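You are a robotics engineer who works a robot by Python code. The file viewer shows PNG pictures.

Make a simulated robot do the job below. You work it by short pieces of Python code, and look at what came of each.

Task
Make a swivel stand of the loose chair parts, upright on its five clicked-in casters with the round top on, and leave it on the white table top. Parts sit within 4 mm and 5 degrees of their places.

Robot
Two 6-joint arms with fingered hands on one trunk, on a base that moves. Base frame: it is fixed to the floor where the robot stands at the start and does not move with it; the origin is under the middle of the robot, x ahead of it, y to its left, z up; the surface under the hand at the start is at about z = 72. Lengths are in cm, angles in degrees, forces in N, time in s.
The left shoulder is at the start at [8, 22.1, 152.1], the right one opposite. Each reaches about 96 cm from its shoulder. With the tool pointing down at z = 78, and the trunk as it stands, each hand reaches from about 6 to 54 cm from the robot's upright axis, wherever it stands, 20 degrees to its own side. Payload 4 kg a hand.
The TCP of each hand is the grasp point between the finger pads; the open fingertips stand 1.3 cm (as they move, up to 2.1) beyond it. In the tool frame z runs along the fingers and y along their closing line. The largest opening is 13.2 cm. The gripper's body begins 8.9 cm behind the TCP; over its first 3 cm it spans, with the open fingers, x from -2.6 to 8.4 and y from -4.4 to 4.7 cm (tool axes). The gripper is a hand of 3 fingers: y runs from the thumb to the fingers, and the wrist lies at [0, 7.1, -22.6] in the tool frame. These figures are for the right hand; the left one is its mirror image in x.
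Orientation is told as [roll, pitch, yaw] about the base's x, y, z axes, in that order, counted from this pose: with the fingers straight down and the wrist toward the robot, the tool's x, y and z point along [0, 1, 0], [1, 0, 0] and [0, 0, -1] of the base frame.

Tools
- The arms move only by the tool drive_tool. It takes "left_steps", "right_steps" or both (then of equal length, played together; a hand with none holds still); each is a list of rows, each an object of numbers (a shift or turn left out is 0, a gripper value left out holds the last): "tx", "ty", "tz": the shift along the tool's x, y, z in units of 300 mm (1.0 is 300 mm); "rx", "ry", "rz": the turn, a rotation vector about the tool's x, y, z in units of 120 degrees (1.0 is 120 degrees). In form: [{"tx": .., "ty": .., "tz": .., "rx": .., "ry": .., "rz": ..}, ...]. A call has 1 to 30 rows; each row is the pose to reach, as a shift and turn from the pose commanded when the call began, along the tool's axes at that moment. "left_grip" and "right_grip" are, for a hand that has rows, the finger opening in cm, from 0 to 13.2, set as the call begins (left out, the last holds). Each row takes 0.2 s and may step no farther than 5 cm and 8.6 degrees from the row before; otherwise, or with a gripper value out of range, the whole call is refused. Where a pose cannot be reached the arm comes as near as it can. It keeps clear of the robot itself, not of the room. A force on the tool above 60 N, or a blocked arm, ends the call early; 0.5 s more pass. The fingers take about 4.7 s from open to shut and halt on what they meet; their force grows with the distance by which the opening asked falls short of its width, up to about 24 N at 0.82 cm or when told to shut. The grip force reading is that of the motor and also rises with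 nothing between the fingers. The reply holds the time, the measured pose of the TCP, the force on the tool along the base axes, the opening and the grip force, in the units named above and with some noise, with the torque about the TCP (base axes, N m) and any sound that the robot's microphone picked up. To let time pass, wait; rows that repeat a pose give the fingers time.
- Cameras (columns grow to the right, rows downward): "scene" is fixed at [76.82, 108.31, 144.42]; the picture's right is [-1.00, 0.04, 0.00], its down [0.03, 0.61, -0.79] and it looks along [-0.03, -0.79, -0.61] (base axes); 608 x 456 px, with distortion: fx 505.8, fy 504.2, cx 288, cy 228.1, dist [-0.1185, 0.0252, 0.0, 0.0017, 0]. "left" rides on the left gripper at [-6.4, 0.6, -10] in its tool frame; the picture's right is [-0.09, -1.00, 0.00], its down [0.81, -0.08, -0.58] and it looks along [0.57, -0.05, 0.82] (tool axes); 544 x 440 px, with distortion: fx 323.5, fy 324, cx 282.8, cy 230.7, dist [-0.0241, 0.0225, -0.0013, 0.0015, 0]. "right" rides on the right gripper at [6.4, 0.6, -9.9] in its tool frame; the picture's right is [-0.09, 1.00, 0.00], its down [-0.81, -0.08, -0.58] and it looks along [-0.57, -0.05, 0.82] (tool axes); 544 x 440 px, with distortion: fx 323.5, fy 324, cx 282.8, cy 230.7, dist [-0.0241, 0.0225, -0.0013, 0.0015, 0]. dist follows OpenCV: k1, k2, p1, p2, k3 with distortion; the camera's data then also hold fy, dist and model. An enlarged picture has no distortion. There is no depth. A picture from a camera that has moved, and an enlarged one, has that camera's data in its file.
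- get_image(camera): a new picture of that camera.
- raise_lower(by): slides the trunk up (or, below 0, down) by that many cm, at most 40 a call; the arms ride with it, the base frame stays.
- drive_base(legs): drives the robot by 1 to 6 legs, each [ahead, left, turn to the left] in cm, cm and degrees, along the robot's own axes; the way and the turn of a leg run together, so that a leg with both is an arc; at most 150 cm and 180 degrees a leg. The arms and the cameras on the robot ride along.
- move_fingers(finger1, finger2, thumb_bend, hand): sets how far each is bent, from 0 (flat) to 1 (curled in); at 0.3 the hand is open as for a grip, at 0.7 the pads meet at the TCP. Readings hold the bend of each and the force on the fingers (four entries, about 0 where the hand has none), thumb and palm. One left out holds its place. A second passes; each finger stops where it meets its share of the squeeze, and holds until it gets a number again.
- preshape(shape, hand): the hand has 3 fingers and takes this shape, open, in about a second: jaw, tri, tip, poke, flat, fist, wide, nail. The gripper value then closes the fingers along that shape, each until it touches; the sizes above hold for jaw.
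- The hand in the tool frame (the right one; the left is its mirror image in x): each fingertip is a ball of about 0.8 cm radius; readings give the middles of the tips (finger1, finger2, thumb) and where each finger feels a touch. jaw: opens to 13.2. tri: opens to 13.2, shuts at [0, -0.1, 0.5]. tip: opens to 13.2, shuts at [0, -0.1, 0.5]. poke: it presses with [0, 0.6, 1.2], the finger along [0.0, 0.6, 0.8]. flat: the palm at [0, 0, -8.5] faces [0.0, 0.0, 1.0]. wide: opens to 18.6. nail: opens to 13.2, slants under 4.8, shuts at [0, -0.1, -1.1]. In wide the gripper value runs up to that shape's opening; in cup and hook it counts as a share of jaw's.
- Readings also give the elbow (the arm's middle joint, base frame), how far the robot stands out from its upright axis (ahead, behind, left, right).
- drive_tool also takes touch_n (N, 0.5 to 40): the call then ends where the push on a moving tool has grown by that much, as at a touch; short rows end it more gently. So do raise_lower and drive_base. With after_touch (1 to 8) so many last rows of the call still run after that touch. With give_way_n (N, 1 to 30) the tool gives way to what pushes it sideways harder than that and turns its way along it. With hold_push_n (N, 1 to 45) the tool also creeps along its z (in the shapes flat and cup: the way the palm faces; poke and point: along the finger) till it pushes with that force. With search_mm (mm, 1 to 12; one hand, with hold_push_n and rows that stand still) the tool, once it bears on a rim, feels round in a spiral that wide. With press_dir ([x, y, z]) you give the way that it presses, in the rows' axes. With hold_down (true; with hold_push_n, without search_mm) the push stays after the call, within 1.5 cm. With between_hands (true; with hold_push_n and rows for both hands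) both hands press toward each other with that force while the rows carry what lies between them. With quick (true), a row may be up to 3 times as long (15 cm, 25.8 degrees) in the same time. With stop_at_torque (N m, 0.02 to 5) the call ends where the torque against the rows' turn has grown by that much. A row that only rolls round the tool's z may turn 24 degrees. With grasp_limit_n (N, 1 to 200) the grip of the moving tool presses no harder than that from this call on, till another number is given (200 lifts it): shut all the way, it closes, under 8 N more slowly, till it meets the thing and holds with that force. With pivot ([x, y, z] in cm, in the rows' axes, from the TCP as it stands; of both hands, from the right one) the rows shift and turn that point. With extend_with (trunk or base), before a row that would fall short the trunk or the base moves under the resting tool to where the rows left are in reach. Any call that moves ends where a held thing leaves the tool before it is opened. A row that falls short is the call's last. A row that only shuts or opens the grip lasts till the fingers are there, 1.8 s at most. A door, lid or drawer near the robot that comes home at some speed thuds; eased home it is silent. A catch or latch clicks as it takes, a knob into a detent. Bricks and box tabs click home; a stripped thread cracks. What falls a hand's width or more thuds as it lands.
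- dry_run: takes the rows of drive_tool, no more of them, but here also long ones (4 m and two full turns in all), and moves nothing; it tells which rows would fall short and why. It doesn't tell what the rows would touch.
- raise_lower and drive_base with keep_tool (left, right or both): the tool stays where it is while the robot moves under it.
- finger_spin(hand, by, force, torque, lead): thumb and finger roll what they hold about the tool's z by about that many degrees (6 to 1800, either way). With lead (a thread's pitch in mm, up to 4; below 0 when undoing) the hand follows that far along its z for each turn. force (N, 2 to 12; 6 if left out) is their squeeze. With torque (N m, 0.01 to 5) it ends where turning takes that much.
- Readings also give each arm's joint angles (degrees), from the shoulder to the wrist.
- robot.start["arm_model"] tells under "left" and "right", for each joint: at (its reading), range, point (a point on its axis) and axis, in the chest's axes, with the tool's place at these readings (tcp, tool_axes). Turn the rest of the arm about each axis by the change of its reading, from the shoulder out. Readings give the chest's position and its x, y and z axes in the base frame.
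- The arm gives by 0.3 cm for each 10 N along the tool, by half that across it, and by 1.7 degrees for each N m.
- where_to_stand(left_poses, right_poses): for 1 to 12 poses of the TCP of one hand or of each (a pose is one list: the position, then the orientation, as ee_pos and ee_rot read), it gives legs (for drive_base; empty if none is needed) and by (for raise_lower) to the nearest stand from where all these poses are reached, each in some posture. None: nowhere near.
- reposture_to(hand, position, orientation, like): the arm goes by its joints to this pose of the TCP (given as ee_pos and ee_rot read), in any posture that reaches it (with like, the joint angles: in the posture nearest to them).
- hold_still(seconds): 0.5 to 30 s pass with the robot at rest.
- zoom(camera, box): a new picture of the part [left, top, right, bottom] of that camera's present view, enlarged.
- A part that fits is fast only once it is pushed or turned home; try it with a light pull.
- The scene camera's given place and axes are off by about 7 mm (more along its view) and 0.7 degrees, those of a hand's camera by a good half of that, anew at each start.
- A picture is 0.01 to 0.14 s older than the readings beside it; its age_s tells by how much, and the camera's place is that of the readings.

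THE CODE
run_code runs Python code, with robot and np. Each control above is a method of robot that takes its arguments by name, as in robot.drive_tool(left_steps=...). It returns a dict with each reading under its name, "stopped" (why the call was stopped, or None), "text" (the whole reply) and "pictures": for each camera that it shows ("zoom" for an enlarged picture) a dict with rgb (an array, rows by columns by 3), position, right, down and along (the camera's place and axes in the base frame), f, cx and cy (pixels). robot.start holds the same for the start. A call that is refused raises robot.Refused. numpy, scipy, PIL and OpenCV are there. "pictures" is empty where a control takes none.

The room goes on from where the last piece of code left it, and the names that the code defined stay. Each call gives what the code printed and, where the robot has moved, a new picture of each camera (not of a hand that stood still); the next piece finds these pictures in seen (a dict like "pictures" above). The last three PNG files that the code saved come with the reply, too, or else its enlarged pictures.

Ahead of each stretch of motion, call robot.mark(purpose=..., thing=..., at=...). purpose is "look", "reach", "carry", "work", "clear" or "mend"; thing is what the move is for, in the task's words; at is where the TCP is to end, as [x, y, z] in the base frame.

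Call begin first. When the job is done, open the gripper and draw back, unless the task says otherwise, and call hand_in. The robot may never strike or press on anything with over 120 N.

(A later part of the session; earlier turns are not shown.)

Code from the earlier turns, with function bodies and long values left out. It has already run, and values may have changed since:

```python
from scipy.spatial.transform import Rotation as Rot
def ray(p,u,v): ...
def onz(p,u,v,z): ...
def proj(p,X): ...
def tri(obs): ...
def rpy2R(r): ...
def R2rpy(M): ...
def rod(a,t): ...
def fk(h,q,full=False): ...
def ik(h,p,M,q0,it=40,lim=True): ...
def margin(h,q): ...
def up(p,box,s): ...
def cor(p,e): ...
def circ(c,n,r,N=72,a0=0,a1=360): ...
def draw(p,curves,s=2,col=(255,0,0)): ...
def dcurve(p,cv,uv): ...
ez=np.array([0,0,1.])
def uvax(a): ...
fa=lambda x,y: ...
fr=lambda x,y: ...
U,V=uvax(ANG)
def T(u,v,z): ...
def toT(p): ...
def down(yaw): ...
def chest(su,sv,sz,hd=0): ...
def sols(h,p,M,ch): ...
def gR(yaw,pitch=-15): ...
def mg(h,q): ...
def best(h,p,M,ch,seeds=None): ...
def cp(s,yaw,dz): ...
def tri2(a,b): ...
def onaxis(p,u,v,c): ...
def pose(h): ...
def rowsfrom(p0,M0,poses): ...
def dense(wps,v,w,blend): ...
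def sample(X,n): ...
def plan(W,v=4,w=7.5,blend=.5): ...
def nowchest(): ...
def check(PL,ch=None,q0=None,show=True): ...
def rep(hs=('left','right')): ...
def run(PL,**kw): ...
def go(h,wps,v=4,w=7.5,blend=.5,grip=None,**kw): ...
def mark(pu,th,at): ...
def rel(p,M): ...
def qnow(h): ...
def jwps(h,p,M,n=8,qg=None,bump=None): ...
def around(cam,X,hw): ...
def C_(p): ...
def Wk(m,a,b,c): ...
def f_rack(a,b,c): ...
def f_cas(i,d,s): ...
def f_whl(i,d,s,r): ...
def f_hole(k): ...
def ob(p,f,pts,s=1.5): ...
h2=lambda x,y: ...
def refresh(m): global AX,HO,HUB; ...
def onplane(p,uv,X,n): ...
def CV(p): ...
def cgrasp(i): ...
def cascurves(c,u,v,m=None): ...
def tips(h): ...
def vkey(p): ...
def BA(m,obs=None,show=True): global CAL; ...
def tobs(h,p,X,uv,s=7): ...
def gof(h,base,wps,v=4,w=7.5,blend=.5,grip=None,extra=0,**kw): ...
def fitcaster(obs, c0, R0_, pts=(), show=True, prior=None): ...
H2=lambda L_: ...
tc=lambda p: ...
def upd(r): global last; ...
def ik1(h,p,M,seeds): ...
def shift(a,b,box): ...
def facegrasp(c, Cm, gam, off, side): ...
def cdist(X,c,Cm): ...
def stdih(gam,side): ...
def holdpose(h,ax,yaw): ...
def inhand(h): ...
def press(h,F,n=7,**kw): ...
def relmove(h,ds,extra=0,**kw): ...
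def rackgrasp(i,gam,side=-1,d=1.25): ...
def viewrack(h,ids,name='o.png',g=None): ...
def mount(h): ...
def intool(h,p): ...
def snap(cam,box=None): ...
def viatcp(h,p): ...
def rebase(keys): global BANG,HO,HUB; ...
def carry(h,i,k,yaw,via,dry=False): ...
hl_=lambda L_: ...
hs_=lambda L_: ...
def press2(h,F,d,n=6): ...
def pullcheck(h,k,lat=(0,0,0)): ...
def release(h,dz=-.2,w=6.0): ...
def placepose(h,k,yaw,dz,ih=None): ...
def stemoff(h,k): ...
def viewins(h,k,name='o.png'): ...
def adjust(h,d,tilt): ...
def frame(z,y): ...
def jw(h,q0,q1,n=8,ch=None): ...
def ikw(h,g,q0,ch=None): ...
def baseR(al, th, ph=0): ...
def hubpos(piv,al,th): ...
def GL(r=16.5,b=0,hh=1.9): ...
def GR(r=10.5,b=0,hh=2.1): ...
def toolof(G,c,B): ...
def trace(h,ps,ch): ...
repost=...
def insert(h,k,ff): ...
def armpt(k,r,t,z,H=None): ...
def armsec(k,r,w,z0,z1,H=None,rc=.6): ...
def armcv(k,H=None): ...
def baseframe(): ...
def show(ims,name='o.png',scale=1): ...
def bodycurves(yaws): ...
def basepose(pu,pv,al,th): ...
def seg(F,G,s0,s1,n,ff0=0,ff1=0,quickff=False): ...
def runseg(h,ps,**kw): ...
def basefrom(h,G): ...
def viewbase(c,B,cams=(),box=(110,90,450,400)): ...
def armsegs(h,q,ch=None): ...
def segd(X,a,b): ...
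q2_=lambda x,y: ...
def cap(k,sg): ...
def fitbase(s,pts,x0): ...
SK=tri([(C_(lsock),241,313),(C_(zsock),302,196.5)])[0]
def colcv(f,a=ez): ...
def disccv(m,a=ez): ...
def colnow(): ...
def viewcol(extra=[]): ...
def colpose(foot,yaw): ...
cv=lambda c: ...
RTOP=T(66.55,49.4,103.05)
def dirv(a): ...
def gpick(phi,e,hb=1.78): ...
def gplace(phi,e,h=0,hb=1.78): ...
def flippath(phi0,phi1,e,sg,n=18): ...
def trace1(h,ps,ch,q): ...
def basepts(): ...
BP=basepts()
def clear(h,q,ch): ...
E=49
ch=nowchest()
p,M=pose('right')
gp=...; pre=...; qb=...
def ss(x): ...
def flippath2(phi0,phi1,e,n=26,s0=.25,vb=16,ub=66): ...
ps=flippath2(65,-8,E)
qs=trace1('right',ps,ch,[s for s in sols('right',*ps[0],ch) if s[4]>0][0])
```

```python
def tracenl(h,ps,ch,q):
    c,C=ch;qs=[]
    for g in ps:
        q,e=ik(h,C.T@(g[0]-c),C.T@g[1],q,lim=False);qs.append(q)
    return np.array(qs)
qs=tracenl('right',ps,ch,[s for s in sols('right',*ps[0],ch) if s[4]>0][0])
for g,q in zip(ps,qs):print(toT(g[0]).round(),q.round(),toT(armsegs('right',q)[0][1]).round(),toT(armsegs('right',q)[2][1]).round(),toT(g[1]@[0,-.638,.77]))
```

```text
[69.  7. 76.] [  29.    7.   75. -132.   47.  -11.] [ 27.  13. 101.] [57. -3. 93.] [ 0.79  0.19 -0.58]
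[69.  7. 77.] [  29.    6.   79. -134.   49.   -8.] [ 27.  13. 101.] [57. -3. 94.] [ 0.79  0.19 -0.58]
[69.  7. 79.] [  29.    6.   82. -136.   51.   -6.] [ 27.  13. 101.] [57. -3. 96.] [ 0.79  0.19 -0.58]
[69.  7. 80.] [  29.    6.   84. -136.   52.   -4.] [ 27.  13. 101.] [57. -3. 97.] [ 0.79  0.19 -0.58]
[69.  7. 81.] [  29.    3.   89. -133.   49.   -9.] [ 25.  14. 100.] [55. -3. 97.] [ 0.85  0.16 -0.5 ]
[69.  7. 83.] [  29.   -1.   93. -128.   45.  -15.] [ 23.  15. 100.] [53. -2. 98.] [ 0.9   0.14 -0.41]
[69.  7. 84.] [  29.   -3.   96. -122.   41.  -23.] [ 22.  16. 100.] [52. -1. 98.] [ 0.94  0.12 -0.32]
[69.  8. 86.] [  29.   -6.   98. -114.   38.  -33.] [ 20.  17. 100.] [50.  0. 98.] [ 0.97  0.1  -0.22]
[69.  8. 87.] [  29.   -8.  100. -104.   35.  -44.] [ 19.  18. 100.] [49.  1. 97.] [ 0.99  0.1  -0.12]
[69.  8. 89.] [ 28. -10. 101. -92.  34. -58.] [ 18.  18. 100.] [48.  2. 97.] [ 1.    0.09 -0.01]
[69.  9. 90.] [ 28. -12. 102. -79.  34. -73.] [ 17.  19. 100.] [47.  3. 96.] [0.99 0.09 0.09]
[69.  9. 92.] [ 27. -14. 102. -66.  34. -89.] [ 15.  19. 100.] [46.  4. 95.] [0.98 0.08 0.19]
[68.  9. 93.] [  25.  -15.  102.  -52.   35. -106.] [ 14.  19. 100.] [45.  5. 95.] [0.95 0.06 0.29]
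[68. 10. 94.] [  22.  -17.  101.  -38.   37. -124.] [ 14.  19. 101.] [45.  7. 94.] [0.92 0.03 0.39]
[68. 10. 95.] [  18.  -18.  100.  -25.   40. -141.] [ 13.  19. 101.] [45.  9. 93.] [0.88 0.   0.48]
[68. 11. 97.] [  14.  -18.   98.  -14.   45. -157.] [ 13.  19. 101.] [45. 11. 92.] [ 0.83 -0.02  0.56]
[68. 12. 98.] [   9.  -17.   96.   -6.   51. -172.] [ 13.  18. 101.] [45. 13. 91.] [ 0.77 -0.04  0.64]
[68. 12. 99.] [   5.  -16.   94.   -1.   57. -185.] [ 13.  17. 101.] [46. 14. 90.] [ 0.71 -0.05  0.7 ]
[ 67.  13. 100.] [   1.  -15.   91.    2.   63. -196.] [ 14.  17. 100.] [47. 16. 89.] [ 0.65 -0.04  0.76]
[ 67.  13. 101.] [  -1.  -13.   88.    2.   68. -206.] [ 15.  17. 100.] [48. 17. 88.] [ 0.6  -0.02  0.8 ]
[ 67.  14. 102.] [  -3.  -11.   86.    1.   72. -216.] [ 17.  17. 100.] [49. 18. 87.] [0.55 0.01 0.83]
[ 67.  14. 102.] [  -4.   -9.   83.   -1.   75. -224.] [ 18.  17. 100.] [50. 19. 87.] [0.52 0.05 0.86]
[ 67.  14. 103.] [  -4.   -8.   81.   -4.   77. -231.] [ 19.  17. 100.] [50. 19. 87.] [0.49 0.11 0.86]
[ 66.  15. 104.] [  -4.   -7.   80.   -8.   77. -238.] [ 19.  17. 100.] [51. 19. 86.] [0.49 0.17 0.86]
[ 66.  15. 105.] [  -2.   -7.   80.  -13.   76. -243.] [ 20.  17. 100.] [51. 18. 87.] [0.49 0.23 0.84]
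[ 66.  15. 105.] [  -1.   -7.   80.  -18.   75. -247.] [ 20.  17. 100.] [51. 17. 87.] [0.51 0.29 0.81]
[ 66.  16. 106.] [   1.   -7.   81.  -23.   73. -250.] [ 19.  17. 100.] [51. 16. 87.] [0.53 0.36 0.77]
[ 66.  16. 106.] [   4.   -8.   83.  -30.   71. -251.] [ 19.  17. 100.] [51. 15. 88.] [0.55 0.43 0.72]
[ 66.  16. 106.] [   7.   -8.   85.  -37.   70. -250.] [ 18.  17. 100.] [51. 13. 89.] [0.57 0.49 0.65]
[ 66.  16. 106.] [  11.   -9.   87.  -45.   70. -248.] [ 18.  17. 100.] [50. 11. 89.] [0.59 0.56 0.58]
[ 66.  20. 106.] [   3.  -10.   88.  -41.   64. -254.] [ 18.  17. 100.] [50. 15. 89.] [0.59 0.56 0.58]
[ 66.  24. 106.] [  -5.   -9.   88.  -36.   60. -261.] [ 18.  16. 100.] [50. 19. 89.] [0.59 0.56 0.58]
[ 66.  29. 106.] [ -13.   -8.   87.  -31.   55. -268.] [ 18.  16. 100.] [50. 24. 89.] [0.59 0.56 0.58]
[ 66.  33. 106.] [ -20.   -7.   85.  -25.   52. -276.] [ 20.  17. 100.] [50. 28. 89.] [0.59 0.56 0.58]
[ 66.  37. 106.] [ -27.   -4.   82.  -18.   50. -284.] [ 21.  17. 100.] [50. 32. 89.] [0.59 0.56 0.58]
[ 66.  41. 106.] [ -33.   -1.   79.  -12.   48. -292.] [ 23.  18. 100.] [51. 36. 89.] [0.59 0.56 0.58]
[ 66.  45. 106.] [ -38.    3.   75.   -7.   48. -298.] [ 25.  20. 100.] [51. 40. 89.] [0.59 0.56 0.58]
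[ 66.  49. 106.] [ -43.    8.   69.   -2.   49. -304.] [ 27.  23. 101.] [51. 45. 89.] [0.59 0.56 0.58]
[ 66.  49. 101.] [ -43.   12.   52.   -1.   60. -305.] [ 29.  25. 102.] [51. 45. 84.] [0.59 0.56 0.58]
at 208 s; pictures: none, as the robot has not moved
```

```python
def flippath3(phi0,phi1,e,n=26,s0=.0,s1=1,vb=16,ub=66):
    g0=gpick(phi0,e,1.68);g1=gplace(phi1,e,5.5,1.68);ps=[(g0[0]+z*ez,g0[1]) for z in (0,1.5,3)]
    a=g0[0]+4*ez;b=T(ub,vb,g1[0][2])
    for s in np.linspace(0,1,n+1):
        P=a+(b-a)*[1,1,0]*ss(s)+(b-a)[2]*ez*(1-(1-s)**1.6)
        ps.append((P,rod(ez,ss((s-s0)/(s1-s0))*(phi1-phi0))@rod(dirv(phi0),180*s)@g0[1]))
    for s in np.linspace(0,1,9)[1:]:ps.append((b+s*(g1[0]-b),g1[1]))
    ps.append(gplace(phi1,e,0,1.68));return ps
for phi0 in (45,55,65,75):
    for s0 in (0,.2):print(phi0,s0,trace('right',flippath3(phi0,-8,E,s0=s0),ch))
ps=flippath3(55,-8,E)
qs=tracenl('right',ps,ch,[s for s in sols('right',*ps[0],ch) if s[4]>0][0])
for g,q in zip(ps,qs):print(toT(g[0]).round(),q.round(),toT(armsegs('right',q)[0][1]).round(),toT(armsegs('right',q)[2][1]).round(),toT(g[1]@[0,-.638,.77]))
```

```text
45 0 [(5, 17, [24, -1, 84, -154, 33, 21], [-43, 12, 52, -1, 60, 55])]
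45 0.2 [(4, 17, [24, -1, 84, -154, 33, 21], [-43, 12, 52, -1, 60, 55])]
55 0 [(7, 17, [27, 3, 80, -140, 40, 3], [-43, 12, 52, -1, 60, 55])]
55 0.2 [(1, 17, [27, 3, 80, -140, 40, 3], [-43, 12, 52, -1, 60, 55])]
65 0 [(4, 17, [29, 7, 75, -132, 47, -11], [-43, 12, 52, -1, 60, 55])]
65 0.2 []
75 0 [(2, 17, [30, 12, 69, -127, 55, -21], [-43, 12, 52, -1, 60, 55])]
75 0.2 []
[69.  7. 76.] [  27.    3.   80. -140.   40.    3.] [ 25.  14. 100.] [55. -1. 93.] [ 0.81  0.05 -0.58]
[69.  7. 77.] [  27.    2.   84. -142.   42.    5.] [ 25.  14. 100.] [55. -1. 94.] [ 0.81  0.05 -0.58]
[69.  7. 79.] [  27.    2.   87. -144.   44.    7.] [ 25.  14. 100.] [55. -1. 96.] [ 0.81  0.05 -0.58]
[69.  7. 80.] [  27.    2.   88. -145.   45.    9.] [ 25.  14. 100.] [55. -1. 97.] [ 0.81  0.05 -0.58]
[69.  7. 81.] [  27.    5.   89. -149.   54.   16.] [ 26.  14. 101.] [57. -2. 99.] [ 0.75  0.09 -0.65]
[69.  7. 83.] [  27.    7.   89. -151.   62.   23.] [ 28.  13. 101.] [ 58.  -3. 101.] [ 0.69  0.13 -0.72]
[69.  7. 84.] [  28.   10.   88. -153.   69.   28.] [ 29.  12. 101.] [ 60.  -4. 103.] [ 0.62  0.16 -0.77]
[69.  8. 86.] [  28.   13.   87. -153.   76.   34.] [ 31.  11. 102.] [ 61.  -5. 104.] [ 0.55  0.21 -0.81]
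[69.  8. 87.] [  28.   15.   86. -153.   82.   39.] [ 32.  10. 102.] [ 62.  -6. 105.] [ 0.48  0.25 -0.84]
[69.  8. 89.] [  29.   17.   85. -153.   88.   45.] [ 33.  10. 103.] [ 63.  -7. 106.] [ 0.41  0.3  -0.86]
[69.  9. 90.] [  29.   18.   84. -151.   92.   50.] [ 34.   9. 103.] [ 64.  -7. 107.] [ 0.36  0.36 -0.86]
[69.  9. 92.] [  30.   20.   82. -149.   97.   56.] [ 34.   9. 104.] [ 64.  -8. 107.] [ 0.31  0.42 -0.86]
[68. 10. 93.] [  30.   20.   82. -146.  100.   62.] [ 34.   8. 104.] [ 64.  -9. 107.] [ 0.27  0.48 -0.83]
[68. 10. 94.] [  31.   20.   81. -143.  103.   68.] [ 34.   8. 104.] [ 64.  -9. 107.] [ 0.24  0.55 -0.8 ]
[68. 10. 95.] [  32.   19.   81. -139.  106.   74.] [ 34.   8. 104.] [ 63. -10. 106.] [ 0.22  0.61 -0.76]
[68. 11. 97.] [  33.   18.   82. -134.  107.   81.] [ 33.   8. 103.] [ 62. -10. 106.] [ 0.22  0.68 -0.7 ]
[68. 12. 98.] [  33.   17.   83. -129.  108.   87.] [ 32.   9. 103.] [ 61. -10. 105.] [ 0.23  0.73 -0.64]
[67. 12. 99.] [  34.   15.   84. -124.  108.   94.] [ 31.   9. 102.] [ 60. -10. 104.] [ 0.25  0.79 -0.56]
[ 67.  13. 100.] [  34.   12.   85. -118.  107.  100.] [ 30.  10. 102.] [ 58.  -9. 103.] [ 0.28  0.83 -0.48]
[ 67.  13. 101.] [  34.    9.   87. -113.  105.  105.] [ 28.  11. 101.] [ 57.  -8. 101.] [ 0.32  0.86 -0.39]
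[ 67.  14. 102.] [  34.    6.   88. -107.  103.  110.] [ 27.  12. 101.] [ 55.  -7. 100.] [ 0.37  0.88 -0.29]
[ 67.  14. 102.] [  33.    4.   89. -101.   99.  114.] [ 25.  13. 100.] [54. -6. 99.] [ 0.41  0.89 -0.19]
[ 67.  14. 103.] [ 32.   1.  90. -96.  95. 117.] [ 24.  14. 100.] [53. -4. 97.] [ 0.46  0.89 -0.09]
[ 66.  15. 104.] [ 30.  -2.  91. -90.  91. 119.] [ 22.  15. 100.] [52. -2. 96.] [0.5  0.87 0.01]
[ 66.  15. 105.] [ 28.  -4.  91. -83.  86. 120.] [ 21.  16. 100.] [51.  0. 95.] [0.53 0.84 0.12]
[ 66.  15. 105.] [ 25.  -6.  91. -77.  82. 120.] [ 20.  17. 100.] [50.  2. 93.] [0.56 0.8  0.22]
[ 66.  16. 106.] [ 22.  -8.  91. -70.  78. 119.] [ 19.  17. 100.] [50.  5. 92.] [0.58 0.75 0.32]
[ 66.  16. 106.] [ 18.  -9.  90. -62.  74. 117.] [ 18.  17. 100.] [50.  7. 91.] [0.59 0.69 0.41]
[ 66.  16. 106.] [ 14.  -9.  89. -54.  71. 115.] [ 18.  17. 100.] [50.  9. 90.] [0.6  0.63 0.5 ]
[ 66.  16. 106.] [ 11.  -9.  87. -45.  70. 112.] [ 18.  17. 100.] [50. 11. 89.] [0.59 0.56 0.58]
[ 66.  20. 106.] [  3. -10.  88. -41.  64. 106.] [ 18.  17. 100.] [50. 15. 89.] [0.59 0.56 0.58]
[ 66.  24. 106.] [ -5.  -9.  88. -36.  60.  99.] [ 18.  16. 100.] [50. 19. 89.] [0.59 0.56 0.58]
[ 66.  29. 106.] [-13.  -8.  87. -31.  55.  92.] [ 18.  16. 100.] [50. 24. 89.] [0.59 0.56 0.58]
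[ 66.  33. 106.] [-20.  -7.  85. -25.  52.  84.] [ 20.  17. 100.] [50. 28. 89.] [0.59 0.56 0.58]
[ 66.  37. 106.] [-27.  -4.  82. -18.  50.  76.] [ 21.  17. 100.] [50. 32. 89.] [0.59 0.56 0.58]
[ 66.  41. 106.] [-33.  -1.  79. -12.  48.  68.] [ 23.  18. 100.] [51. 36. 89.] [0.59 0.56 0.58]
[ 66.  45. 106.] [-38.   3.  75.  -7.  48.  62.] [ 25.  20. 100.] [51. 40. 89.] [0.59 0.56 0.58]
[ 66.  49. 106.] [-43.   8.  69.  -2.  49.  56.] [ 27.  23. 101.] [51. 45. 89.] [0.59 0.56 0.58]
[ 66.  49. 101.] [-43.  12.  52.  -1.  60.  55.] [ 29.  25. 102.] [51. 45. 84.] [0.59 0.56 0.58]
at 208 s; pictures: none, as the robot has not moved
```

```python
from scipy.interpolate import CubicSpline,PchipInterpolator
from scipy.spatial import cKDTree
OB=[BP]+[np.array([RTOP+1.4*dirv(b)-z*ez for b in range(0,360,45) for z in np.arange(0,12,1.5)])]
OB.append(np.array([T(u,v,75) for u in np.arange(42.6,50.7,2) for v in np.arange(-8.5,29,2)]))
OB.append(np.array([T(88.1+u,23.1+v,75) for u in np.arange(-5,5.1,2) for v in np.arange(-5,5.1,2)]))
OBT=cKDTree(np.vstack(OB))
PHI0=60;g0=gpick(PHI0,E,1.68)
ID=(g0[1].T@(SK-g0[0]),g0[1].T@ez)   # socket mouth and axis in the tool frame
def discpts(g,ID=ID):
    m=g[0]+g[1]@ID[0];a=g[1]@ID[1];return np.vstack([circ(m+h*a,a,r)[::2] for h,r in ((-2.9,15),(-4.5,15),(-4.5,9))])
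def flipX(x,phi0=PHI0,phi1=-8,n=28,g0=None):
    g0=g0 or gpick(phi0,E,1.68);a=toT(g0[0])+[0,0,1.5];S=[0,.25,.5,.75,1]
    K=np.vstack([np.r_[a,phi0],x[:12].reshape(3,4),np.r_[x[12:14],106.5,phi1]]);cs=CubicSpline(S,K,bc_type='natural')
    return [(T(*cs(s)[:3]),rod(ez,cs(s)[3]-phi0)@rod(dirv(phi0),180*s)@g0[1]) for s in np.linspace(0,1,n+1)]
qg=[s for s in sols('right',*g0,ch) if s[4]>0][0]
def score(x,pr=False):
    ps=flipX(x,n=16);qs=tracenl('right',ps,ch,qg);m=min(mg('right',q) for q in qs)
    D=[discpts(g) for g in ps];tb=min(d[:,2].min()-72 for d in D[1:]);ob=min(OBT.query(d)[0].min() for d in D[2:])
    L=sum(np.linalg.norm(a[0]-b[0]) for a,b in zip(ps[:-1],ps[1:]));J=np.abs(np.diff(qs,2,axis=0)).sum()
    if pr:print('margin',m,'table',tb,'obst',ob,'L',L,'J',J,'minq5',qs[:,4].min())
    return min(m,20)-8*max(0,2.5-tb)-6*max(0,5-ob)-.25*L-.04*J-.3*(x[6]-92)*(x[6]>92)
x=np.array([69,8,87,48, 68,11,93,24, 67,15,101,2, 66,22.]);best=score(x,True);rs=np.random.RandomState(0)
import time;t0=time.time()
while time.time()-t0<40:
    y=x+rs.randn(14)*np.array([1,1,.7,3]*3+[1,1])*(rs.rand(14)<.3);s=score(y)
    if s>best:x,best=y,s
score(x,True);print(x.round(1));XF=x
ps=flipX(x,n=16);qs=tracenl('right',ps,ch,qg)
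for g,q in zip(ps,qs):print(toT(g[0]).round(),q.round(),round(discpts(g)[:,2].min()-72,1),[round(segd(discpts(g),*s),1) for s in armsegs('right',q)])
```

```text
margin 11.370303229492237 table 1.432287505018948 obst 3.4270147879787327 L 34.75028967691642 J 117.68228867752688 minq5 45.431509427583414
margin 14.14217632702892 table 2.5714858581880122 obst 5.125067077304943 L 30.593016541866316 J 90.5261702533465 minq5 45.431509427583414
[67.2  8.6 89.6 59.4 68.4  8.8 91.1 16.8 69.5  8.9 98.5 -4.6 68.7  7.9]
[69.  7. 77.] [  28.    4.   81. -138.   45.   -2.] 1.5 [np.float64(38.6), np.float64(28.3), np.float64(19.1), np.float64(13.4)]
[69.  8. 81.] [  28.    9.   84. -144.   62.   10.] 2.6 [np.float64(32.0), np.float64(22.5), np.float64(18.2), np.float64(13.3)]
[68.  8. 85.] [  28.   14.   84. -148.   76.   18.] 3.5 [np.float64(26.3), np.float64(17.2), np.float64(15.0), np.float64(13.3)]
[67.  8. 88.] [  28.   18.   82. -149.   87.   26.] 4.2 [np.float64(22.2), np.float64(13.2), np.float64(11.8), np.float64(13.3)]
[67.  9. 90.] [  28.   22.   78. -150.   95.   35.] 4.4 [np.float64(19.8), np.float64(11.0), np.float64(9.5), np.float64(13.3)]
[67.  9. 90.] [  29.   23.   75. -148.   99.   46.] 4.0 [np.float64(19.4), np.float64(10.5), np.float64(8.9), np.float64(13.3)]
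[68.  9. 91.] [  32.   22.   73. -145.  101.   58.] 3.5 [np.float64(20.2), np.float64(11.3), np.float64(9.5), np.float64(13.3)]
[68.  9. 91.] [  34.   20.   72. -139.  100.   70.] 3.3 [np.float64(21.7), np.float64(13.1), np.float64(10.8), np.float64(13.3)]
[68.  9. 91.] [  36.   16.   72. -131.   98.   81.] 4.1 [np.float64(23.5), np.float64(15.1), np.float64(12.5), np.float64(13.3)]
[69.  9. 92.] [  37.   13.   73. -122.   96.   90.] 6.0 [np.float64(25.1), np.float64(17.1), np.float64(14.0), np.float64(13.3)]
[69.  9. 94.] [  37.   10.   74. -113.   94.   98.] 9.0 [np.float64(26.5), np.float64(18.7), np.float64(15.2), np.float64(13.3)]
[69.  9. 96.] [  37.    8.   74. -103.   92.  103.] 12.9 [np.float64(27.6), np.float64(20.1), np.float64(16.2), np.float64(13.3)]
[70.  9. 99.] [ 35.   6.  75. -93.  90. 108.] 17.4 [np.float64(28.6), np.float64(21.5), np.float64(17.0), np.float64(13.3)]
[ 69.   9. 101.] [ 33.   4.  75. -82.  88. 112.] 22.0 [np.float64(29.6), np.float64(22.7), np.float64(17.6), np.float64(13.3)]
[ 69.   9. 103.] [ 30.   2.  76. -72.  85. 116.] 26.8 [np.float64(30.5), np.float64(23.9), np.float64(18.1), np.float64(13.3)]
[ 69.   8. 105.] [ 27.   1.  77. -61.  82. 118.] 31.7 [np.float64(31.5), np.float64(25.1), np.float64(18.6), np.float64(13.3)]
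[ 69.   8. 106.] [ 23.  -1.  80. -50.  78. 120.] 36.5 [np.float64(32.4), np.float64(26.5), np.float64(18.9), np.float64(13.3)]
at 208 s; pictures: none, as the robot has not moved
```

```python
p,M=pose('right');q0=qnow('right')
pre=(g0[0]-2.5*g0[1][:,2]+2.5*ez,g0[1])
q00,_=ikw('right',(p,M),q0)
q1,_=ikw('right',(p+4*ez,M),q00);q2,_=ikw('right',(p+8.5*ez-.5*V,M),q1)
qb,_=ikw('right',pre,qg);qb2,_=ikw('right',(pre[0]+8*ez+1*U,pre[1]),qb)
qm1=np.array([-24,12,112,-55,-72,-112]);qm2=np.array([3,-12,116,-100,0,-58])
K=np.array([q00,q1,q2,qm1,qm2,qb2,qb]);print(K.round())
S=np.cumsum([0,1.0,1.1,4.5,8,8,2.5]);f=PchipInterpolator(S,K)
c,C=nowchest()
def fkw(h,q,ch=None):
    c,C=ch or nowchest();a,b=fk(h,q);return (C@a+c,C@b)
dn=np.linspace(0,S[-1],401);G=[fkw('right',f(s)) for s in dn]
L=np.r_[0,np.cumsum([max(np.linalg.norm(a[0]-b[0])/4.2,np.degrees(Rot.from_matrix(a[1].T@b[1]).magnitude())/7.5) for a,b in zip(G[:-1],G[1:])])];print(L[-1])
n=int(np.ceil(L[-1]+2));k=np.arange(n)+.5;vel=np.minimum(1,np.minimum(k+.3,n-k+.3)/2.2);sv=np.interp(np.cumsum(vel)/vel.sum()*L[-1],L,dn)
AP=[fkw('right',f(s)) for s in sv];AP[-1]=pre
for s,g in zip(sv,AP):print(toT(g[0]).round(),f(s).round(),toT(g[1][:,2]).round(1),round(min(OBT.query(g[0]+g[1]@t)[0] for t in ([1.2,4.3,.5],[-1.2,4.3,.5],[0,-4.3,.5],[0,0,-9])),1),toT(armsegs('right',f(s))[0][1]).round())
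print(n)
if n<=30:print(robot.dry_run(right_steps=rowsfrom(p,M,AP))['text'])
```

```text
[[ -41.   29.   93.  -32.  -96. -135.]
 [ -41.   32.   96.  -32. -101. -138.]
 [ -40.   35.   98.  -33. -106. -142.]
 [ -24.   12.  112.  -55.  -72. -112.]
 [   3.  -12.  116. -100.    0.  -58.]
 [  30.    5.   98. -145.   61.   11.]
 [  30.    4.   87. -139.   51.    0.]]
26.096364852273936
[ 67.  49. 100.] [ -41.   30.   94.  -32.  -98. -136.] [-0.  0. -1.] 3.0 [ 37.  31. 107.]
[ 66.  49. 104.] [ -41.   32.   96.  -32. -102. -139.] [-0.  0. -1.] 3.0 [ 38.  32. 108.]
[ 67.  49. 108.] [ -40.   35.   99.  -33. -106. -142.] [-0.  0. -1.] 5.0 [ 39.  33. 109.]
[ 68.  46. 107.] [ -38.   33.  102.  -35. -102. -139.] [ 0.1  0.  -1. ] 3.7 [ 39.  31. 108.]
[ 70.  43. 107.] [ -36.   29.  104.  -38.  -98. -135.] [ 0.2  0.  -1. ] 3.0 [ 38.  29. 107.]
[ 72.  40. 106.] [ -34.   26.  106.  -41.  -93. -131.] [ 0.3  0.  -1. ] 5.1 [ 37.  28. 106.]
[ 73.  37. 105.] [ -31.   22.  108.  -45.  -88. -126.] [ 0.4  0.  -0.9] 8.4 [ 35.  26. 104.]
[ 75.  34. 104.] [ -29.   18.  110.  -48.  -83. -121.] [ 0.5 -0.  -0.9] 12.2 [ 34.  24. 103.]
[ 76.  30. 104.] [ -26.   15.  111.  -52.  -77. -116.] [ 0.6 -0.  -0.8] 16.0 [ 32.  22. 102.]
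[ 77.  27. 104.] [ -23.   11.  112.  -56.  -70. -111.] [ 0.6 -0.1 -0.8] 19.7 [ 30.  21. 102.]
[ 77.  23. 104.] [ -20.    8.  113.  -61.  -63. -105.] [ 0.7 -0.1 -0.7] 20.4 [ 28.  20. 101.]
[ 77.  20. 104.] [-17.   3. 114. -66. -54. -98.] [ 0.8 -0.1 -0.6] 21.1 [ 26.  18. 100.]
[ 77.  18. 105.] [-13.  -1. 114. -72. -44. -91.] [ 0.9 -0.1 -0.5] 22.1 [ 23.  17. 100.]
[ 76.  17. 104.] [ -9.  -5. 115. -79. -33. -84.] [ 0.9 -0.1 -0.4] 22.5 [ 21.  17. 100.]
[ 75.  16. 104.] [ -5.  -9. 116. -86. -22. -76.] [ 0.9 -0.  -0.4] 22.3 [ 18.  17. 100.]
[ 74.  17. 103.] [ -1. -11. 116. -93. -11. -67.] [ 0.9  0.1 -0.4] 21.6 [ 17.  17. 100.]
[ 73.  17. 102.] [   3.  -12.  116. -100.    0.  -58.] [ 0.9  0.2 -0.4] 21.0 [ 16.  17. 100.]
[ 73.  17. 101.] [   8.  -11.  115. -108.   11.  -47.] [ 0.8  0.3 -0.4] 20.5 [ 17.  17. 100.]
[73. 17. 99.] [  12.   -9.  114. -115.   21.  -36.] [ 0.8  0.4 -0.5] 20.0 [ 18.  17. 100.]
[73. 16. 98.] [  15.   -6.  113. -121.   30.  -27.] [ 0.7  0.4 -0.6] 20.0 [ 20.  17. 100.]
[73. 14. 96.] [  18.   -4.  111. -127.   37.  -18.] [ 0.6  0.5 -0.6] 20.3 [ 21.  16. 100.]
[73. 12. 95.] [  21.   -2.  109. -131.   43.  -11.] [ 0.6  0.5 -0.7] 21.1 [ 23.  16. 100.]
[72. 11. 94.] [  24.    0.  107. -136.   48.   -4.] [ 0.5  0.5 -0.7] 22.1 [ 24.  15. 100.]
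[71.  9. 92.] [  26.    2.  105. -139.   53.    1.] [ 0.4  0.5 -0.7] 22.3 [ 25.  14. 100.]
[71.  7. 91.] [  28.    4.  103. -143.   57.    7.] [ 0.4  0.5 -0.7] 21.5 [ 26.  14. 100.]
[70.  6. 89.] [  29.    5.   99. -145.   60.   10.] [ 0.3  0.6 -0.8] 19.6 [ 26.  13. 101.]
[69.  6. 85.] [  30.    5.   94. -144.   58.    8.] [ 0.3  0.6 -0.8] 16.8 [ 26.  13. 101.]
[69.  6. 81.] [  30.    4.   89. -141.   53.    3.] [ 0.3  0.6 -0.8] 15.1 [ 26.  13. 101.]
[69.  6. 80.] [  30.    4.   87. -139.   51.    0.] [ 0.3  0.6 -0.8] 14.5 [ 25.  14. 100.]
29
every row is in reach
right fingertips at the last pose, as now bent (base frame): [[64.4, -6.8, 78.2], [65.7, -5.5, 79.8], [71.4, -12.1, 79.1]]
at 208 s; pictures: scene
```

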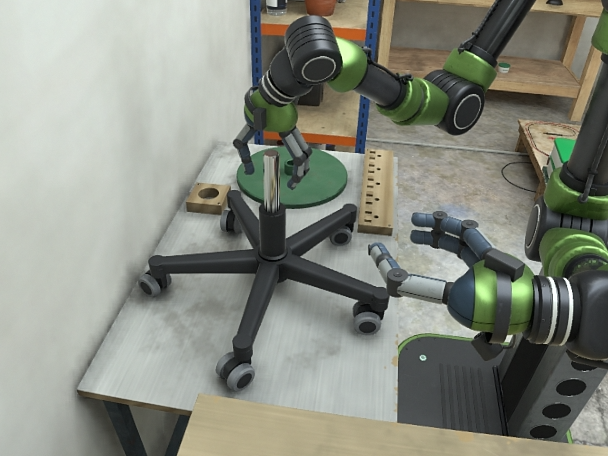

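```python
q2,_=ikw('right',(p+10*ez-1*V,M),q1);qm1=np.array([-24,14,113,-55,-72,-112])
K=np.array([q00,q1,q2,qm1,qm2,qb2,qb]);S=np.cumsum([0,1.0,1.4,4.5,8,8,2.5]);f=PchipInterpolator(S,K)
dn=np.linspace(0,S[-1],401);G=[fkw('right',f(s)) for s in dn]
L=np.r_[0,np.cumsum([max(np.linalg.norm(a[0]-b[0])/4.2,np.degrees(Rot.from_matrix(a[1].T@b[1]).magnitude())/7.5) for a,b in zip(G[:-1],G[1:])])]
n=29;k=np.arange(n)+.5;vel=np.minimum(1,np.minimum(k+.3,n-k+.3)/2.2);sv=np.interp(np.cumsum(vel)/vel.sum()*L[-1],L,dn)
AP=[fkw('right',f(s)) for s in sv];AP[-1]=pre
print([round(min(OBT.query(g[0]+g[1]@t)[0] for t in ([1.2,4.3,.5],[-1.2,4.3,.5],[0,-4.3,.5],[0,0,-9])),1) for g in AP[:8]])
rows=rowsfrom(p,M,AP);d=robot.dry_run(right_steps=rows)['text'];print(d)
if 'every row is in reach' in d:
    mark('reach','round top',g0[0])
    upd(robot.drive_tool(right_steps=rows));rep('right')
    pp,MM=pose('right');print('off',toT(pp-pre[0]),toT(np.degrees(Rot.from_matrix(MM@pre[1].T).as_rotvec())))
```

```text
[3.0, 3.0, 5.3, 5.8, 4.9, 5.4, 7.6, 10.7]
every row is in reach
right fingertips at the last pose, as now bent (base frame): [[64.4, -6.8, 78.2], [65.7, -5.5, 79.8], [71.4, -12.1, 79.1]]
right T [ 73.5   17.14 101.52] rot [-42.7, 57.3, 131.0] F [0.6, 0.2, -0.4] tq [-0.02, 0.01, -0.03] w 6.97 0.0 ff [0.0, 0.0, 0.1, 0.0, 0.0, 0.1] q [   2.2  -12.2  115.1 -115.3   -1.9  -43. ]
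t 212.5 stopped None chest [20.36, 35.12, 137.94] | ["right hand out of reach, approached as far as the arm can: row 18 (row 18: the arm can't take that pose from this posture; short by 0.9 cm and 6.0 degrees)", "right joints allow a turn about the tool's z of: [0.0, 0.0]"]
off [ 4.94 11.54 21.48] [-30.12 -48.79  -5.1 ]
at 213 s; pictures: scene, right
```

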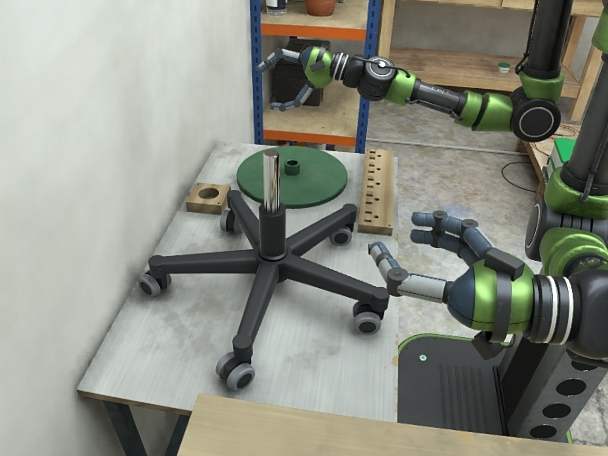

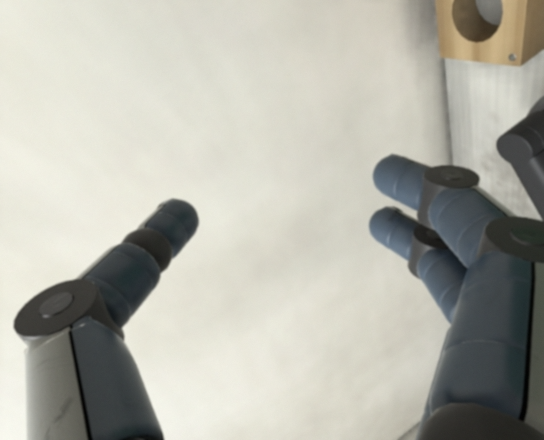

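```python
pre2=(pre[0]+2.5*ez,pre[1]);qb3,_=ikw('right',pre2,qb)
print([toT(g[0]).round().tolist() for g in jw('right',qnow('right'),qb3,6)])
sd=around('scene',SK,30)
r=repost('right',pre2,qb3)
pp,MM=pose('right');print('off',toT(pp-pre2[0]),toT(np.degrees(Rot.from_matrix(MM@pre[1].T).as_rotvec())))
rr=around('right',SK,110)
show([draw(C_(sd),disccv(SK),s=1),draw(viatcp('right',rr),disccv(SK),s=1)],'a.png')
```

```text
[[73.0, 17.0, 101.0], [74.0, 16.0, 98.0], [75.0, 15.0, 95.0], [74.0, 13.0, 91.0], [73.0, 11.0, 88.0], [71.0, 8.0, 85.0], [69.0, 6.0, 83.0]]
right T [68.61  5.59 82.63] rot [-40.9, 0.1, 137.5] F [-0.2, -0.3, 0.4] tq [-0.01, -0.02, 0.01] w 6.97 0.2 ff [0.0, 0.0, 0.0, 0.1, 0.0, 0.0] q [  30.1    3.2   91.1 -141.1   53.3    3.3]
t 215.2 stopped None chest [20.38, 35.07, 137.94] | []
off [ 0.04 -0.01  0.09] [-0.14 -0.04 -0.  ]
at 215 s; pictures: scene, right, a.png
```

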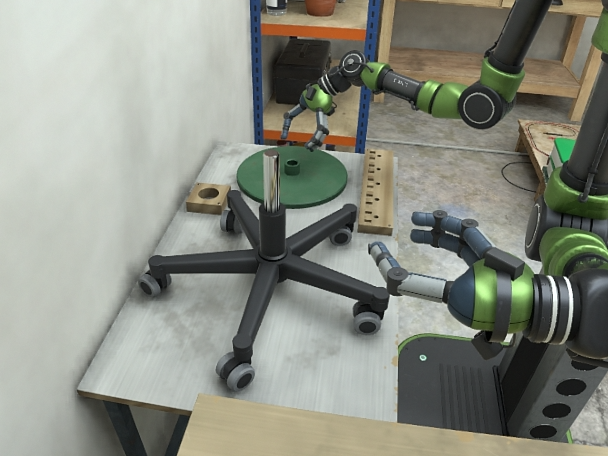

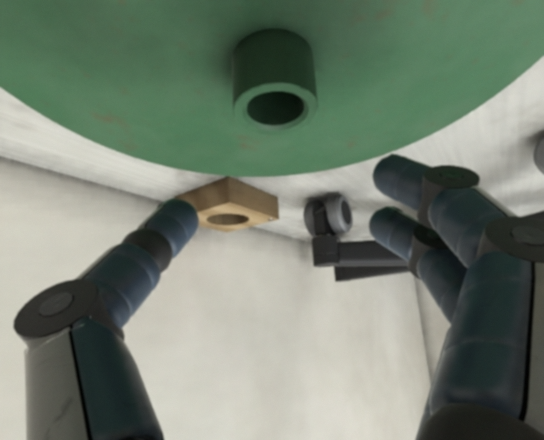

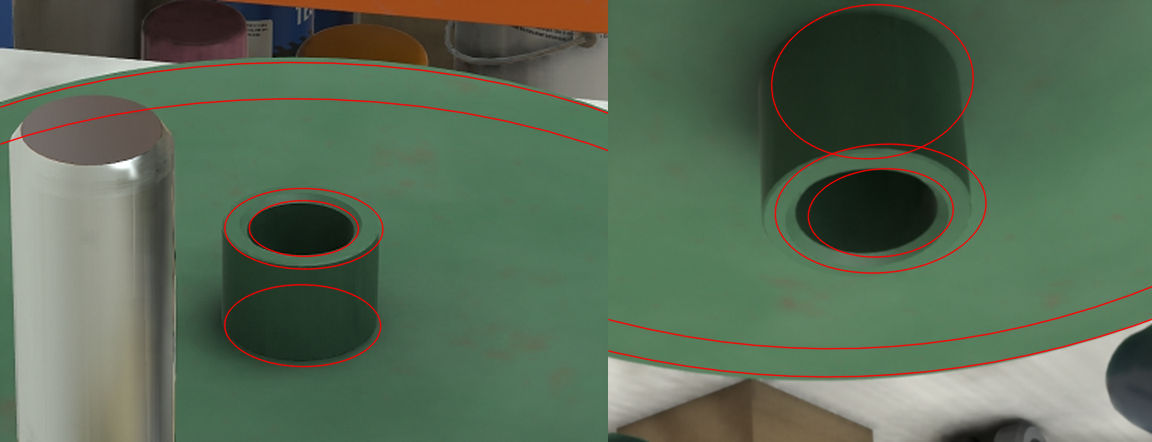

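```python
A_,B_=C_(sd),viatcp('right',rr)
print(toT(onz(A_,300.5,226.5,76.54)),toT(onz(B_,258,208,76.54)),toT(onz(C_(rr),258,208,76.54)))
```

```text
[69.64  7.25 76.54] [69.62  6.9  76.54] [69.52  6.76 76.54]
at 215 s; pictures: none, as the robot has not moved
```

```python
X,e=tri([(A_,300.5,226.5),(B_,258,208)]);print(toT(X),e)
def disccv(m,a=ez):return [circ(m+h*a,a,r) for h,r in ((0,2.1),(0,1.45),(-3.0,2.1),(-3.0,14.7),(-3.3,15),(-4.6,15))]
sf=snap('scene',[225,120,365,225]);rf=snap('right')
show([draw(A_,disccv(X),s=1),draw(B_,disccv(X),s=1)],'a.png')
show([draw(C_(sf),disccv(X)+[circ(t,V,.8) for t in tips('right')],s=1),draw(viatcp('right',rf),disccv(X)+[circ(t,pose('right')[1]@[-.57,0,.82],.8) for t in tips('right')],s=1)],'b.png')
```

```text
[69.69  7.03 76.42] [0.019902937349305733, 0.019902937349316436]
at 215 s; pictures: a.png, b.png
```

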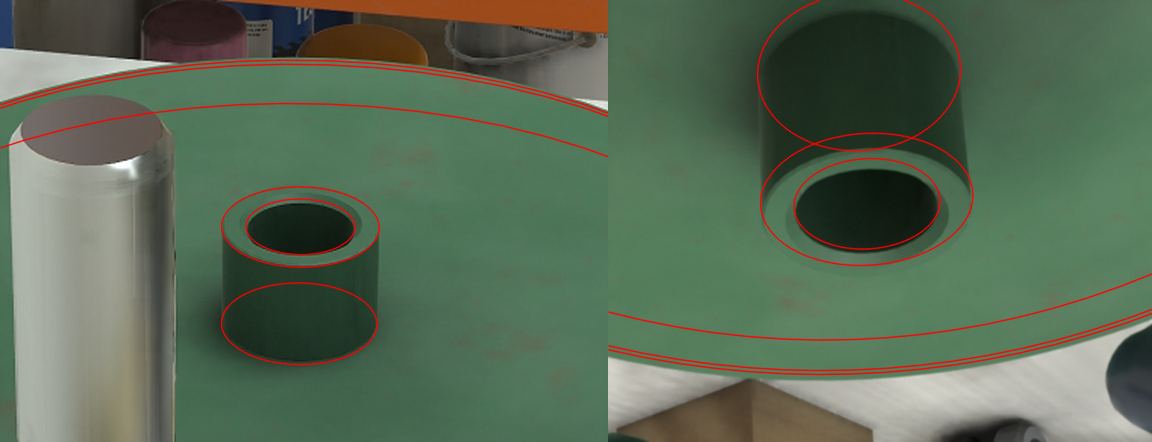

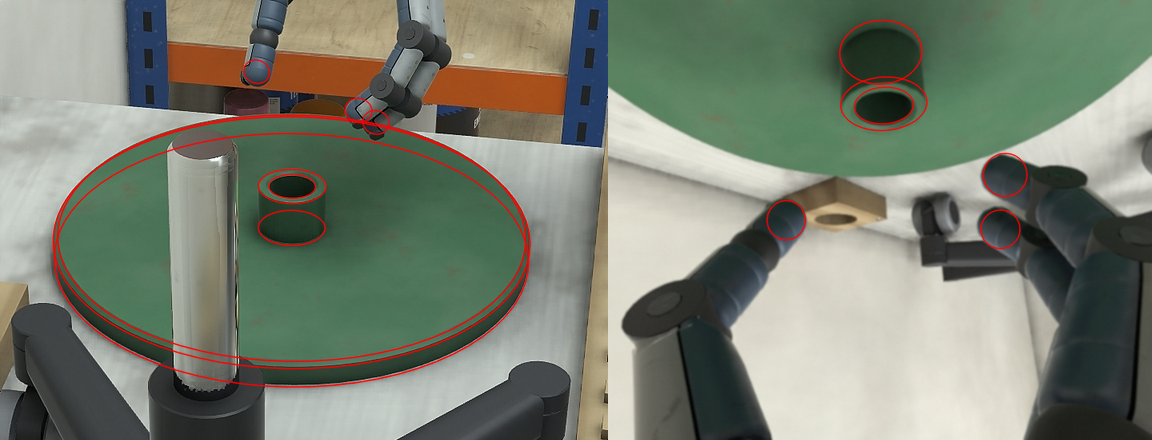

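```python
X,e=tri([(A_,300.5,226),(B_,258,217)]);print(toT(X),e)
SK=X.copy()
g0=gpick(PHI0,E,1.68);print(toT(g0[0]))
mark('reach','round top',g0[0])
r=go('right',[(g0[0]+0.7*ez,g0[1])],v=2.5,grip=5.8)
p,M=pose('right');tgt=g0[0]-0.45*ez
r=run({'right':[(p+(tgt-p)*k,M) for k in np.linspace(0,1,8)[1:]]},touch_n=1.2)
print([toT(t) for t in tips('right')],r.get('right_touch'))
rr=around('right',SK,150);sd=around('scene',SK,30)
show([draw(C_(sd),disccv(SK),s=1),draw(viatcp('right',rr),disccv(SK),s=1)],'a.png')
```

```text
[69.71  7.13 76.53] [0.07057868030972424, 0.0705786803097095]
[69.55  6.84 75.66]
right T [69.47  6.93 76.2 ] rot [-41.1, -0.1, 137.7] F [-0.1, 0.1, -0.3] tq [-0.01, 0.02, -0.01] w 5.72 0.1 ff [0.0, 0.1, 0.1, 0.0, 0.0, 0.0] q [  27.8    4.9   78.4 -136.    43.8   -4.1]
t 216.8 stopped None chest [20.28, 35.02, 138.03] | ["right joints allow a turn about the tool's z of: [30.0, -150.0]"]
right T [69.52  6.79 75.68] rot [-41.1, -0.2, 137.6] F [0.7, 0.1, 1.0] tq [0.01, 0.02, -0.01] w 5.72 0.0 ff [0.7, 0.0, 0.1, 0.0, 0.1, 0.1] q [  27.9    5.3   77.3 -135.5   43.2   -4.9]
t 218.6 stopped stopped in row 7 (right hand): the force on the tool changed by as much as was asked; the commanded pose now lies on the row's line, as far along as the tool got chest [20.29, 35.01, 138.02] | ["right joints allow a turn about the tool's z of: [30.0, -150.0]", "stopped in row 7 (right hand): the force on the tool changed by as much as was asked; the commanded pose now lies on the row's line, as far along as the tool got"]
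[array([66.07,  8.16, 74.47]), array([66.98,  9.69, 76.08]), array([72.93,  5.09, 75.36])] [[1.59, 3.66, 1.36], None, None]
at 219 s; pictures: scene, right, a.png
```

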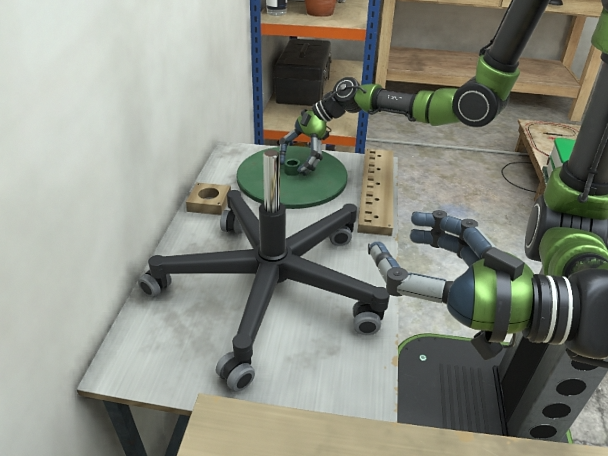

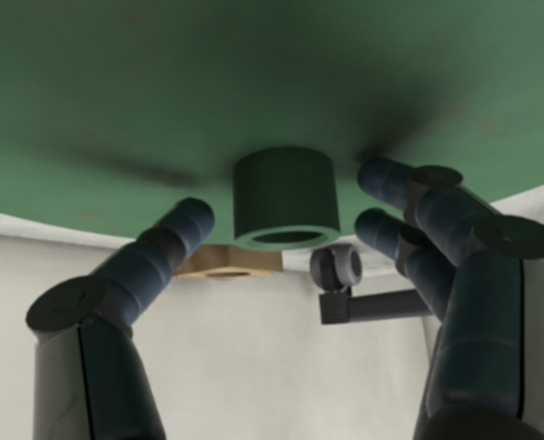

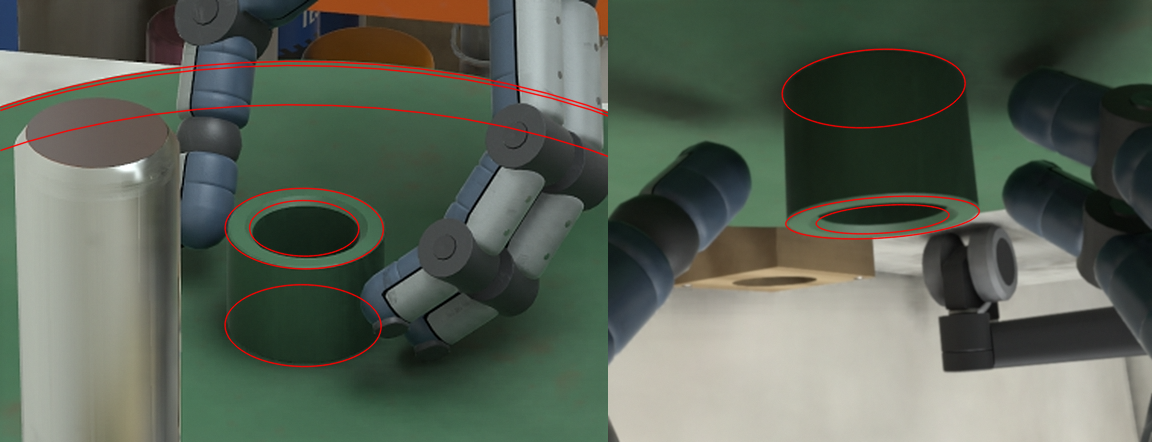

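```python
d=0.1*dirv(60)+0.02*ez
r=relmove('right',[d]*7,right_grip=0.0)
print([toT(t) for t in tips('right')],r['right_fingertips'],r.get('right_touch'))
rg0=snap('right',[140,80,440,323]);sg0=around('scene',SK,75)
show([draw(C_(sg0),disccv(SK),s=1),draw(viatcp('right',rg0),disccv(SK),s=1)],'a.png')
```

```text
right T [69.6   6.95 75.85] rot [-40.8, -0.2, 137.6] F [0.2, -0.1, -0.3] tq [0.07, 0.03, 0.02] w 3.64 16.7 ff [8.8, 8.1, 0.0, 0.1, 17.1, 0.0] q [  27.7    5.4   77.1 -135.6   43.2   -4.7]
t 220.7 stopped None chest [20.31, 35.02, 138.02] | ["right joints allow a turn about the tool's z of: [30.0, -150.0]"]
[array([67.14,  7.61, 74.65]), array([68.1 ,  9.22, 76.26]), array([71.97,  5.79, 75.57])] [[1.28, 2.46, 0.49], [-1.19, 2.43, 0.5], [0.04, -2.64, 0.32]] [[1.04, 2.08, 0.57], [-1.05, 1.99, 0.3], [-0.02, -2.09, 0.3]]
at 221 s; pictures: scene, right, a.png
```

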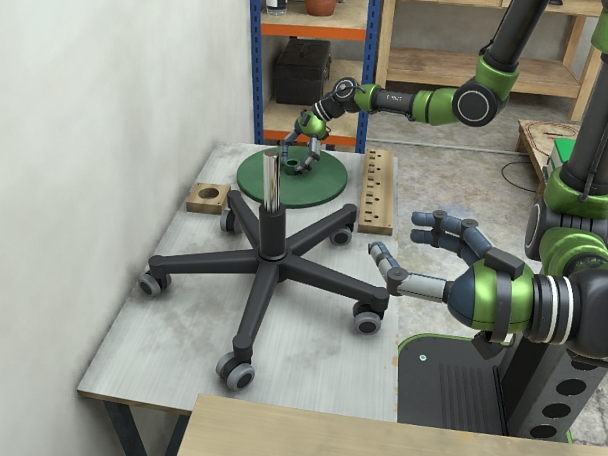

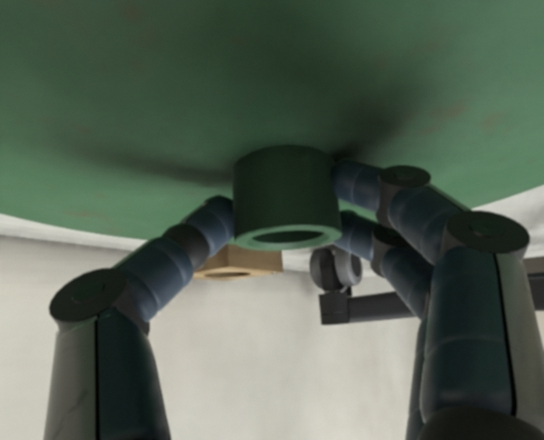

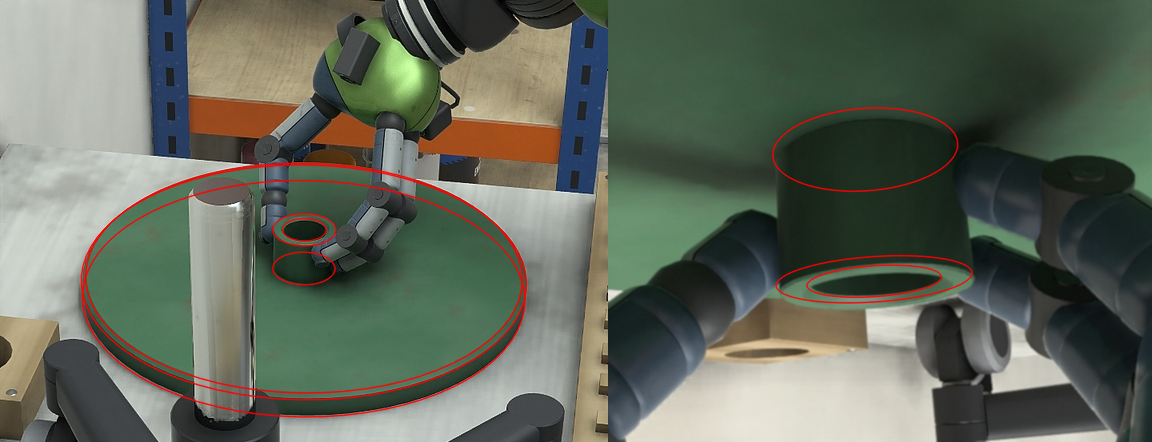

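```python
BOX=[140,80,440,323]
rg0=snap('right',BOX)
mark('carry','round top',gplace(-8,E,0,1.68)[0])
r=relmove('right',[z*ez for z in (0,.25,.7,1.2,1.6,1.8)])
print(r['right_fingertips'],r.get('right_touch'))
rg1=snap('right',BOX);sg1=around('scene',SK,75)
show([rg0['rgb'],rg1['rgb'],sg1['rgb']],'a.png')
```

```text
right T [69.44  6.9  77.46] rot [-40.8, -0.2, 137.6] F [-0.1, 0.0, -11.1] tq [0.01, -0.02, -0.01] w 3.55 23.8 ff [10.0, 10.4, 0.0, 0.0, 20.1, 0.0] q [  27.8    4.6   81.1 -137.8   45.4   -1.7]
t 222.3 stopped None chest [20.46, 34.96, 138.09] | ["right joints allow a turn about the tool's z of: [20.0, -150.0]"]
[[1.2, 2.64, 0.5], [-1.19, 2.43, 0.5], [-0.01, -2.52, 0.29]] [[1.03, 2.03, 0.55], [-1.03, 1.97, 0.41], [0.11, -1.99, 0.28]]
at 222 s; pictures: scene, right, a.png
```

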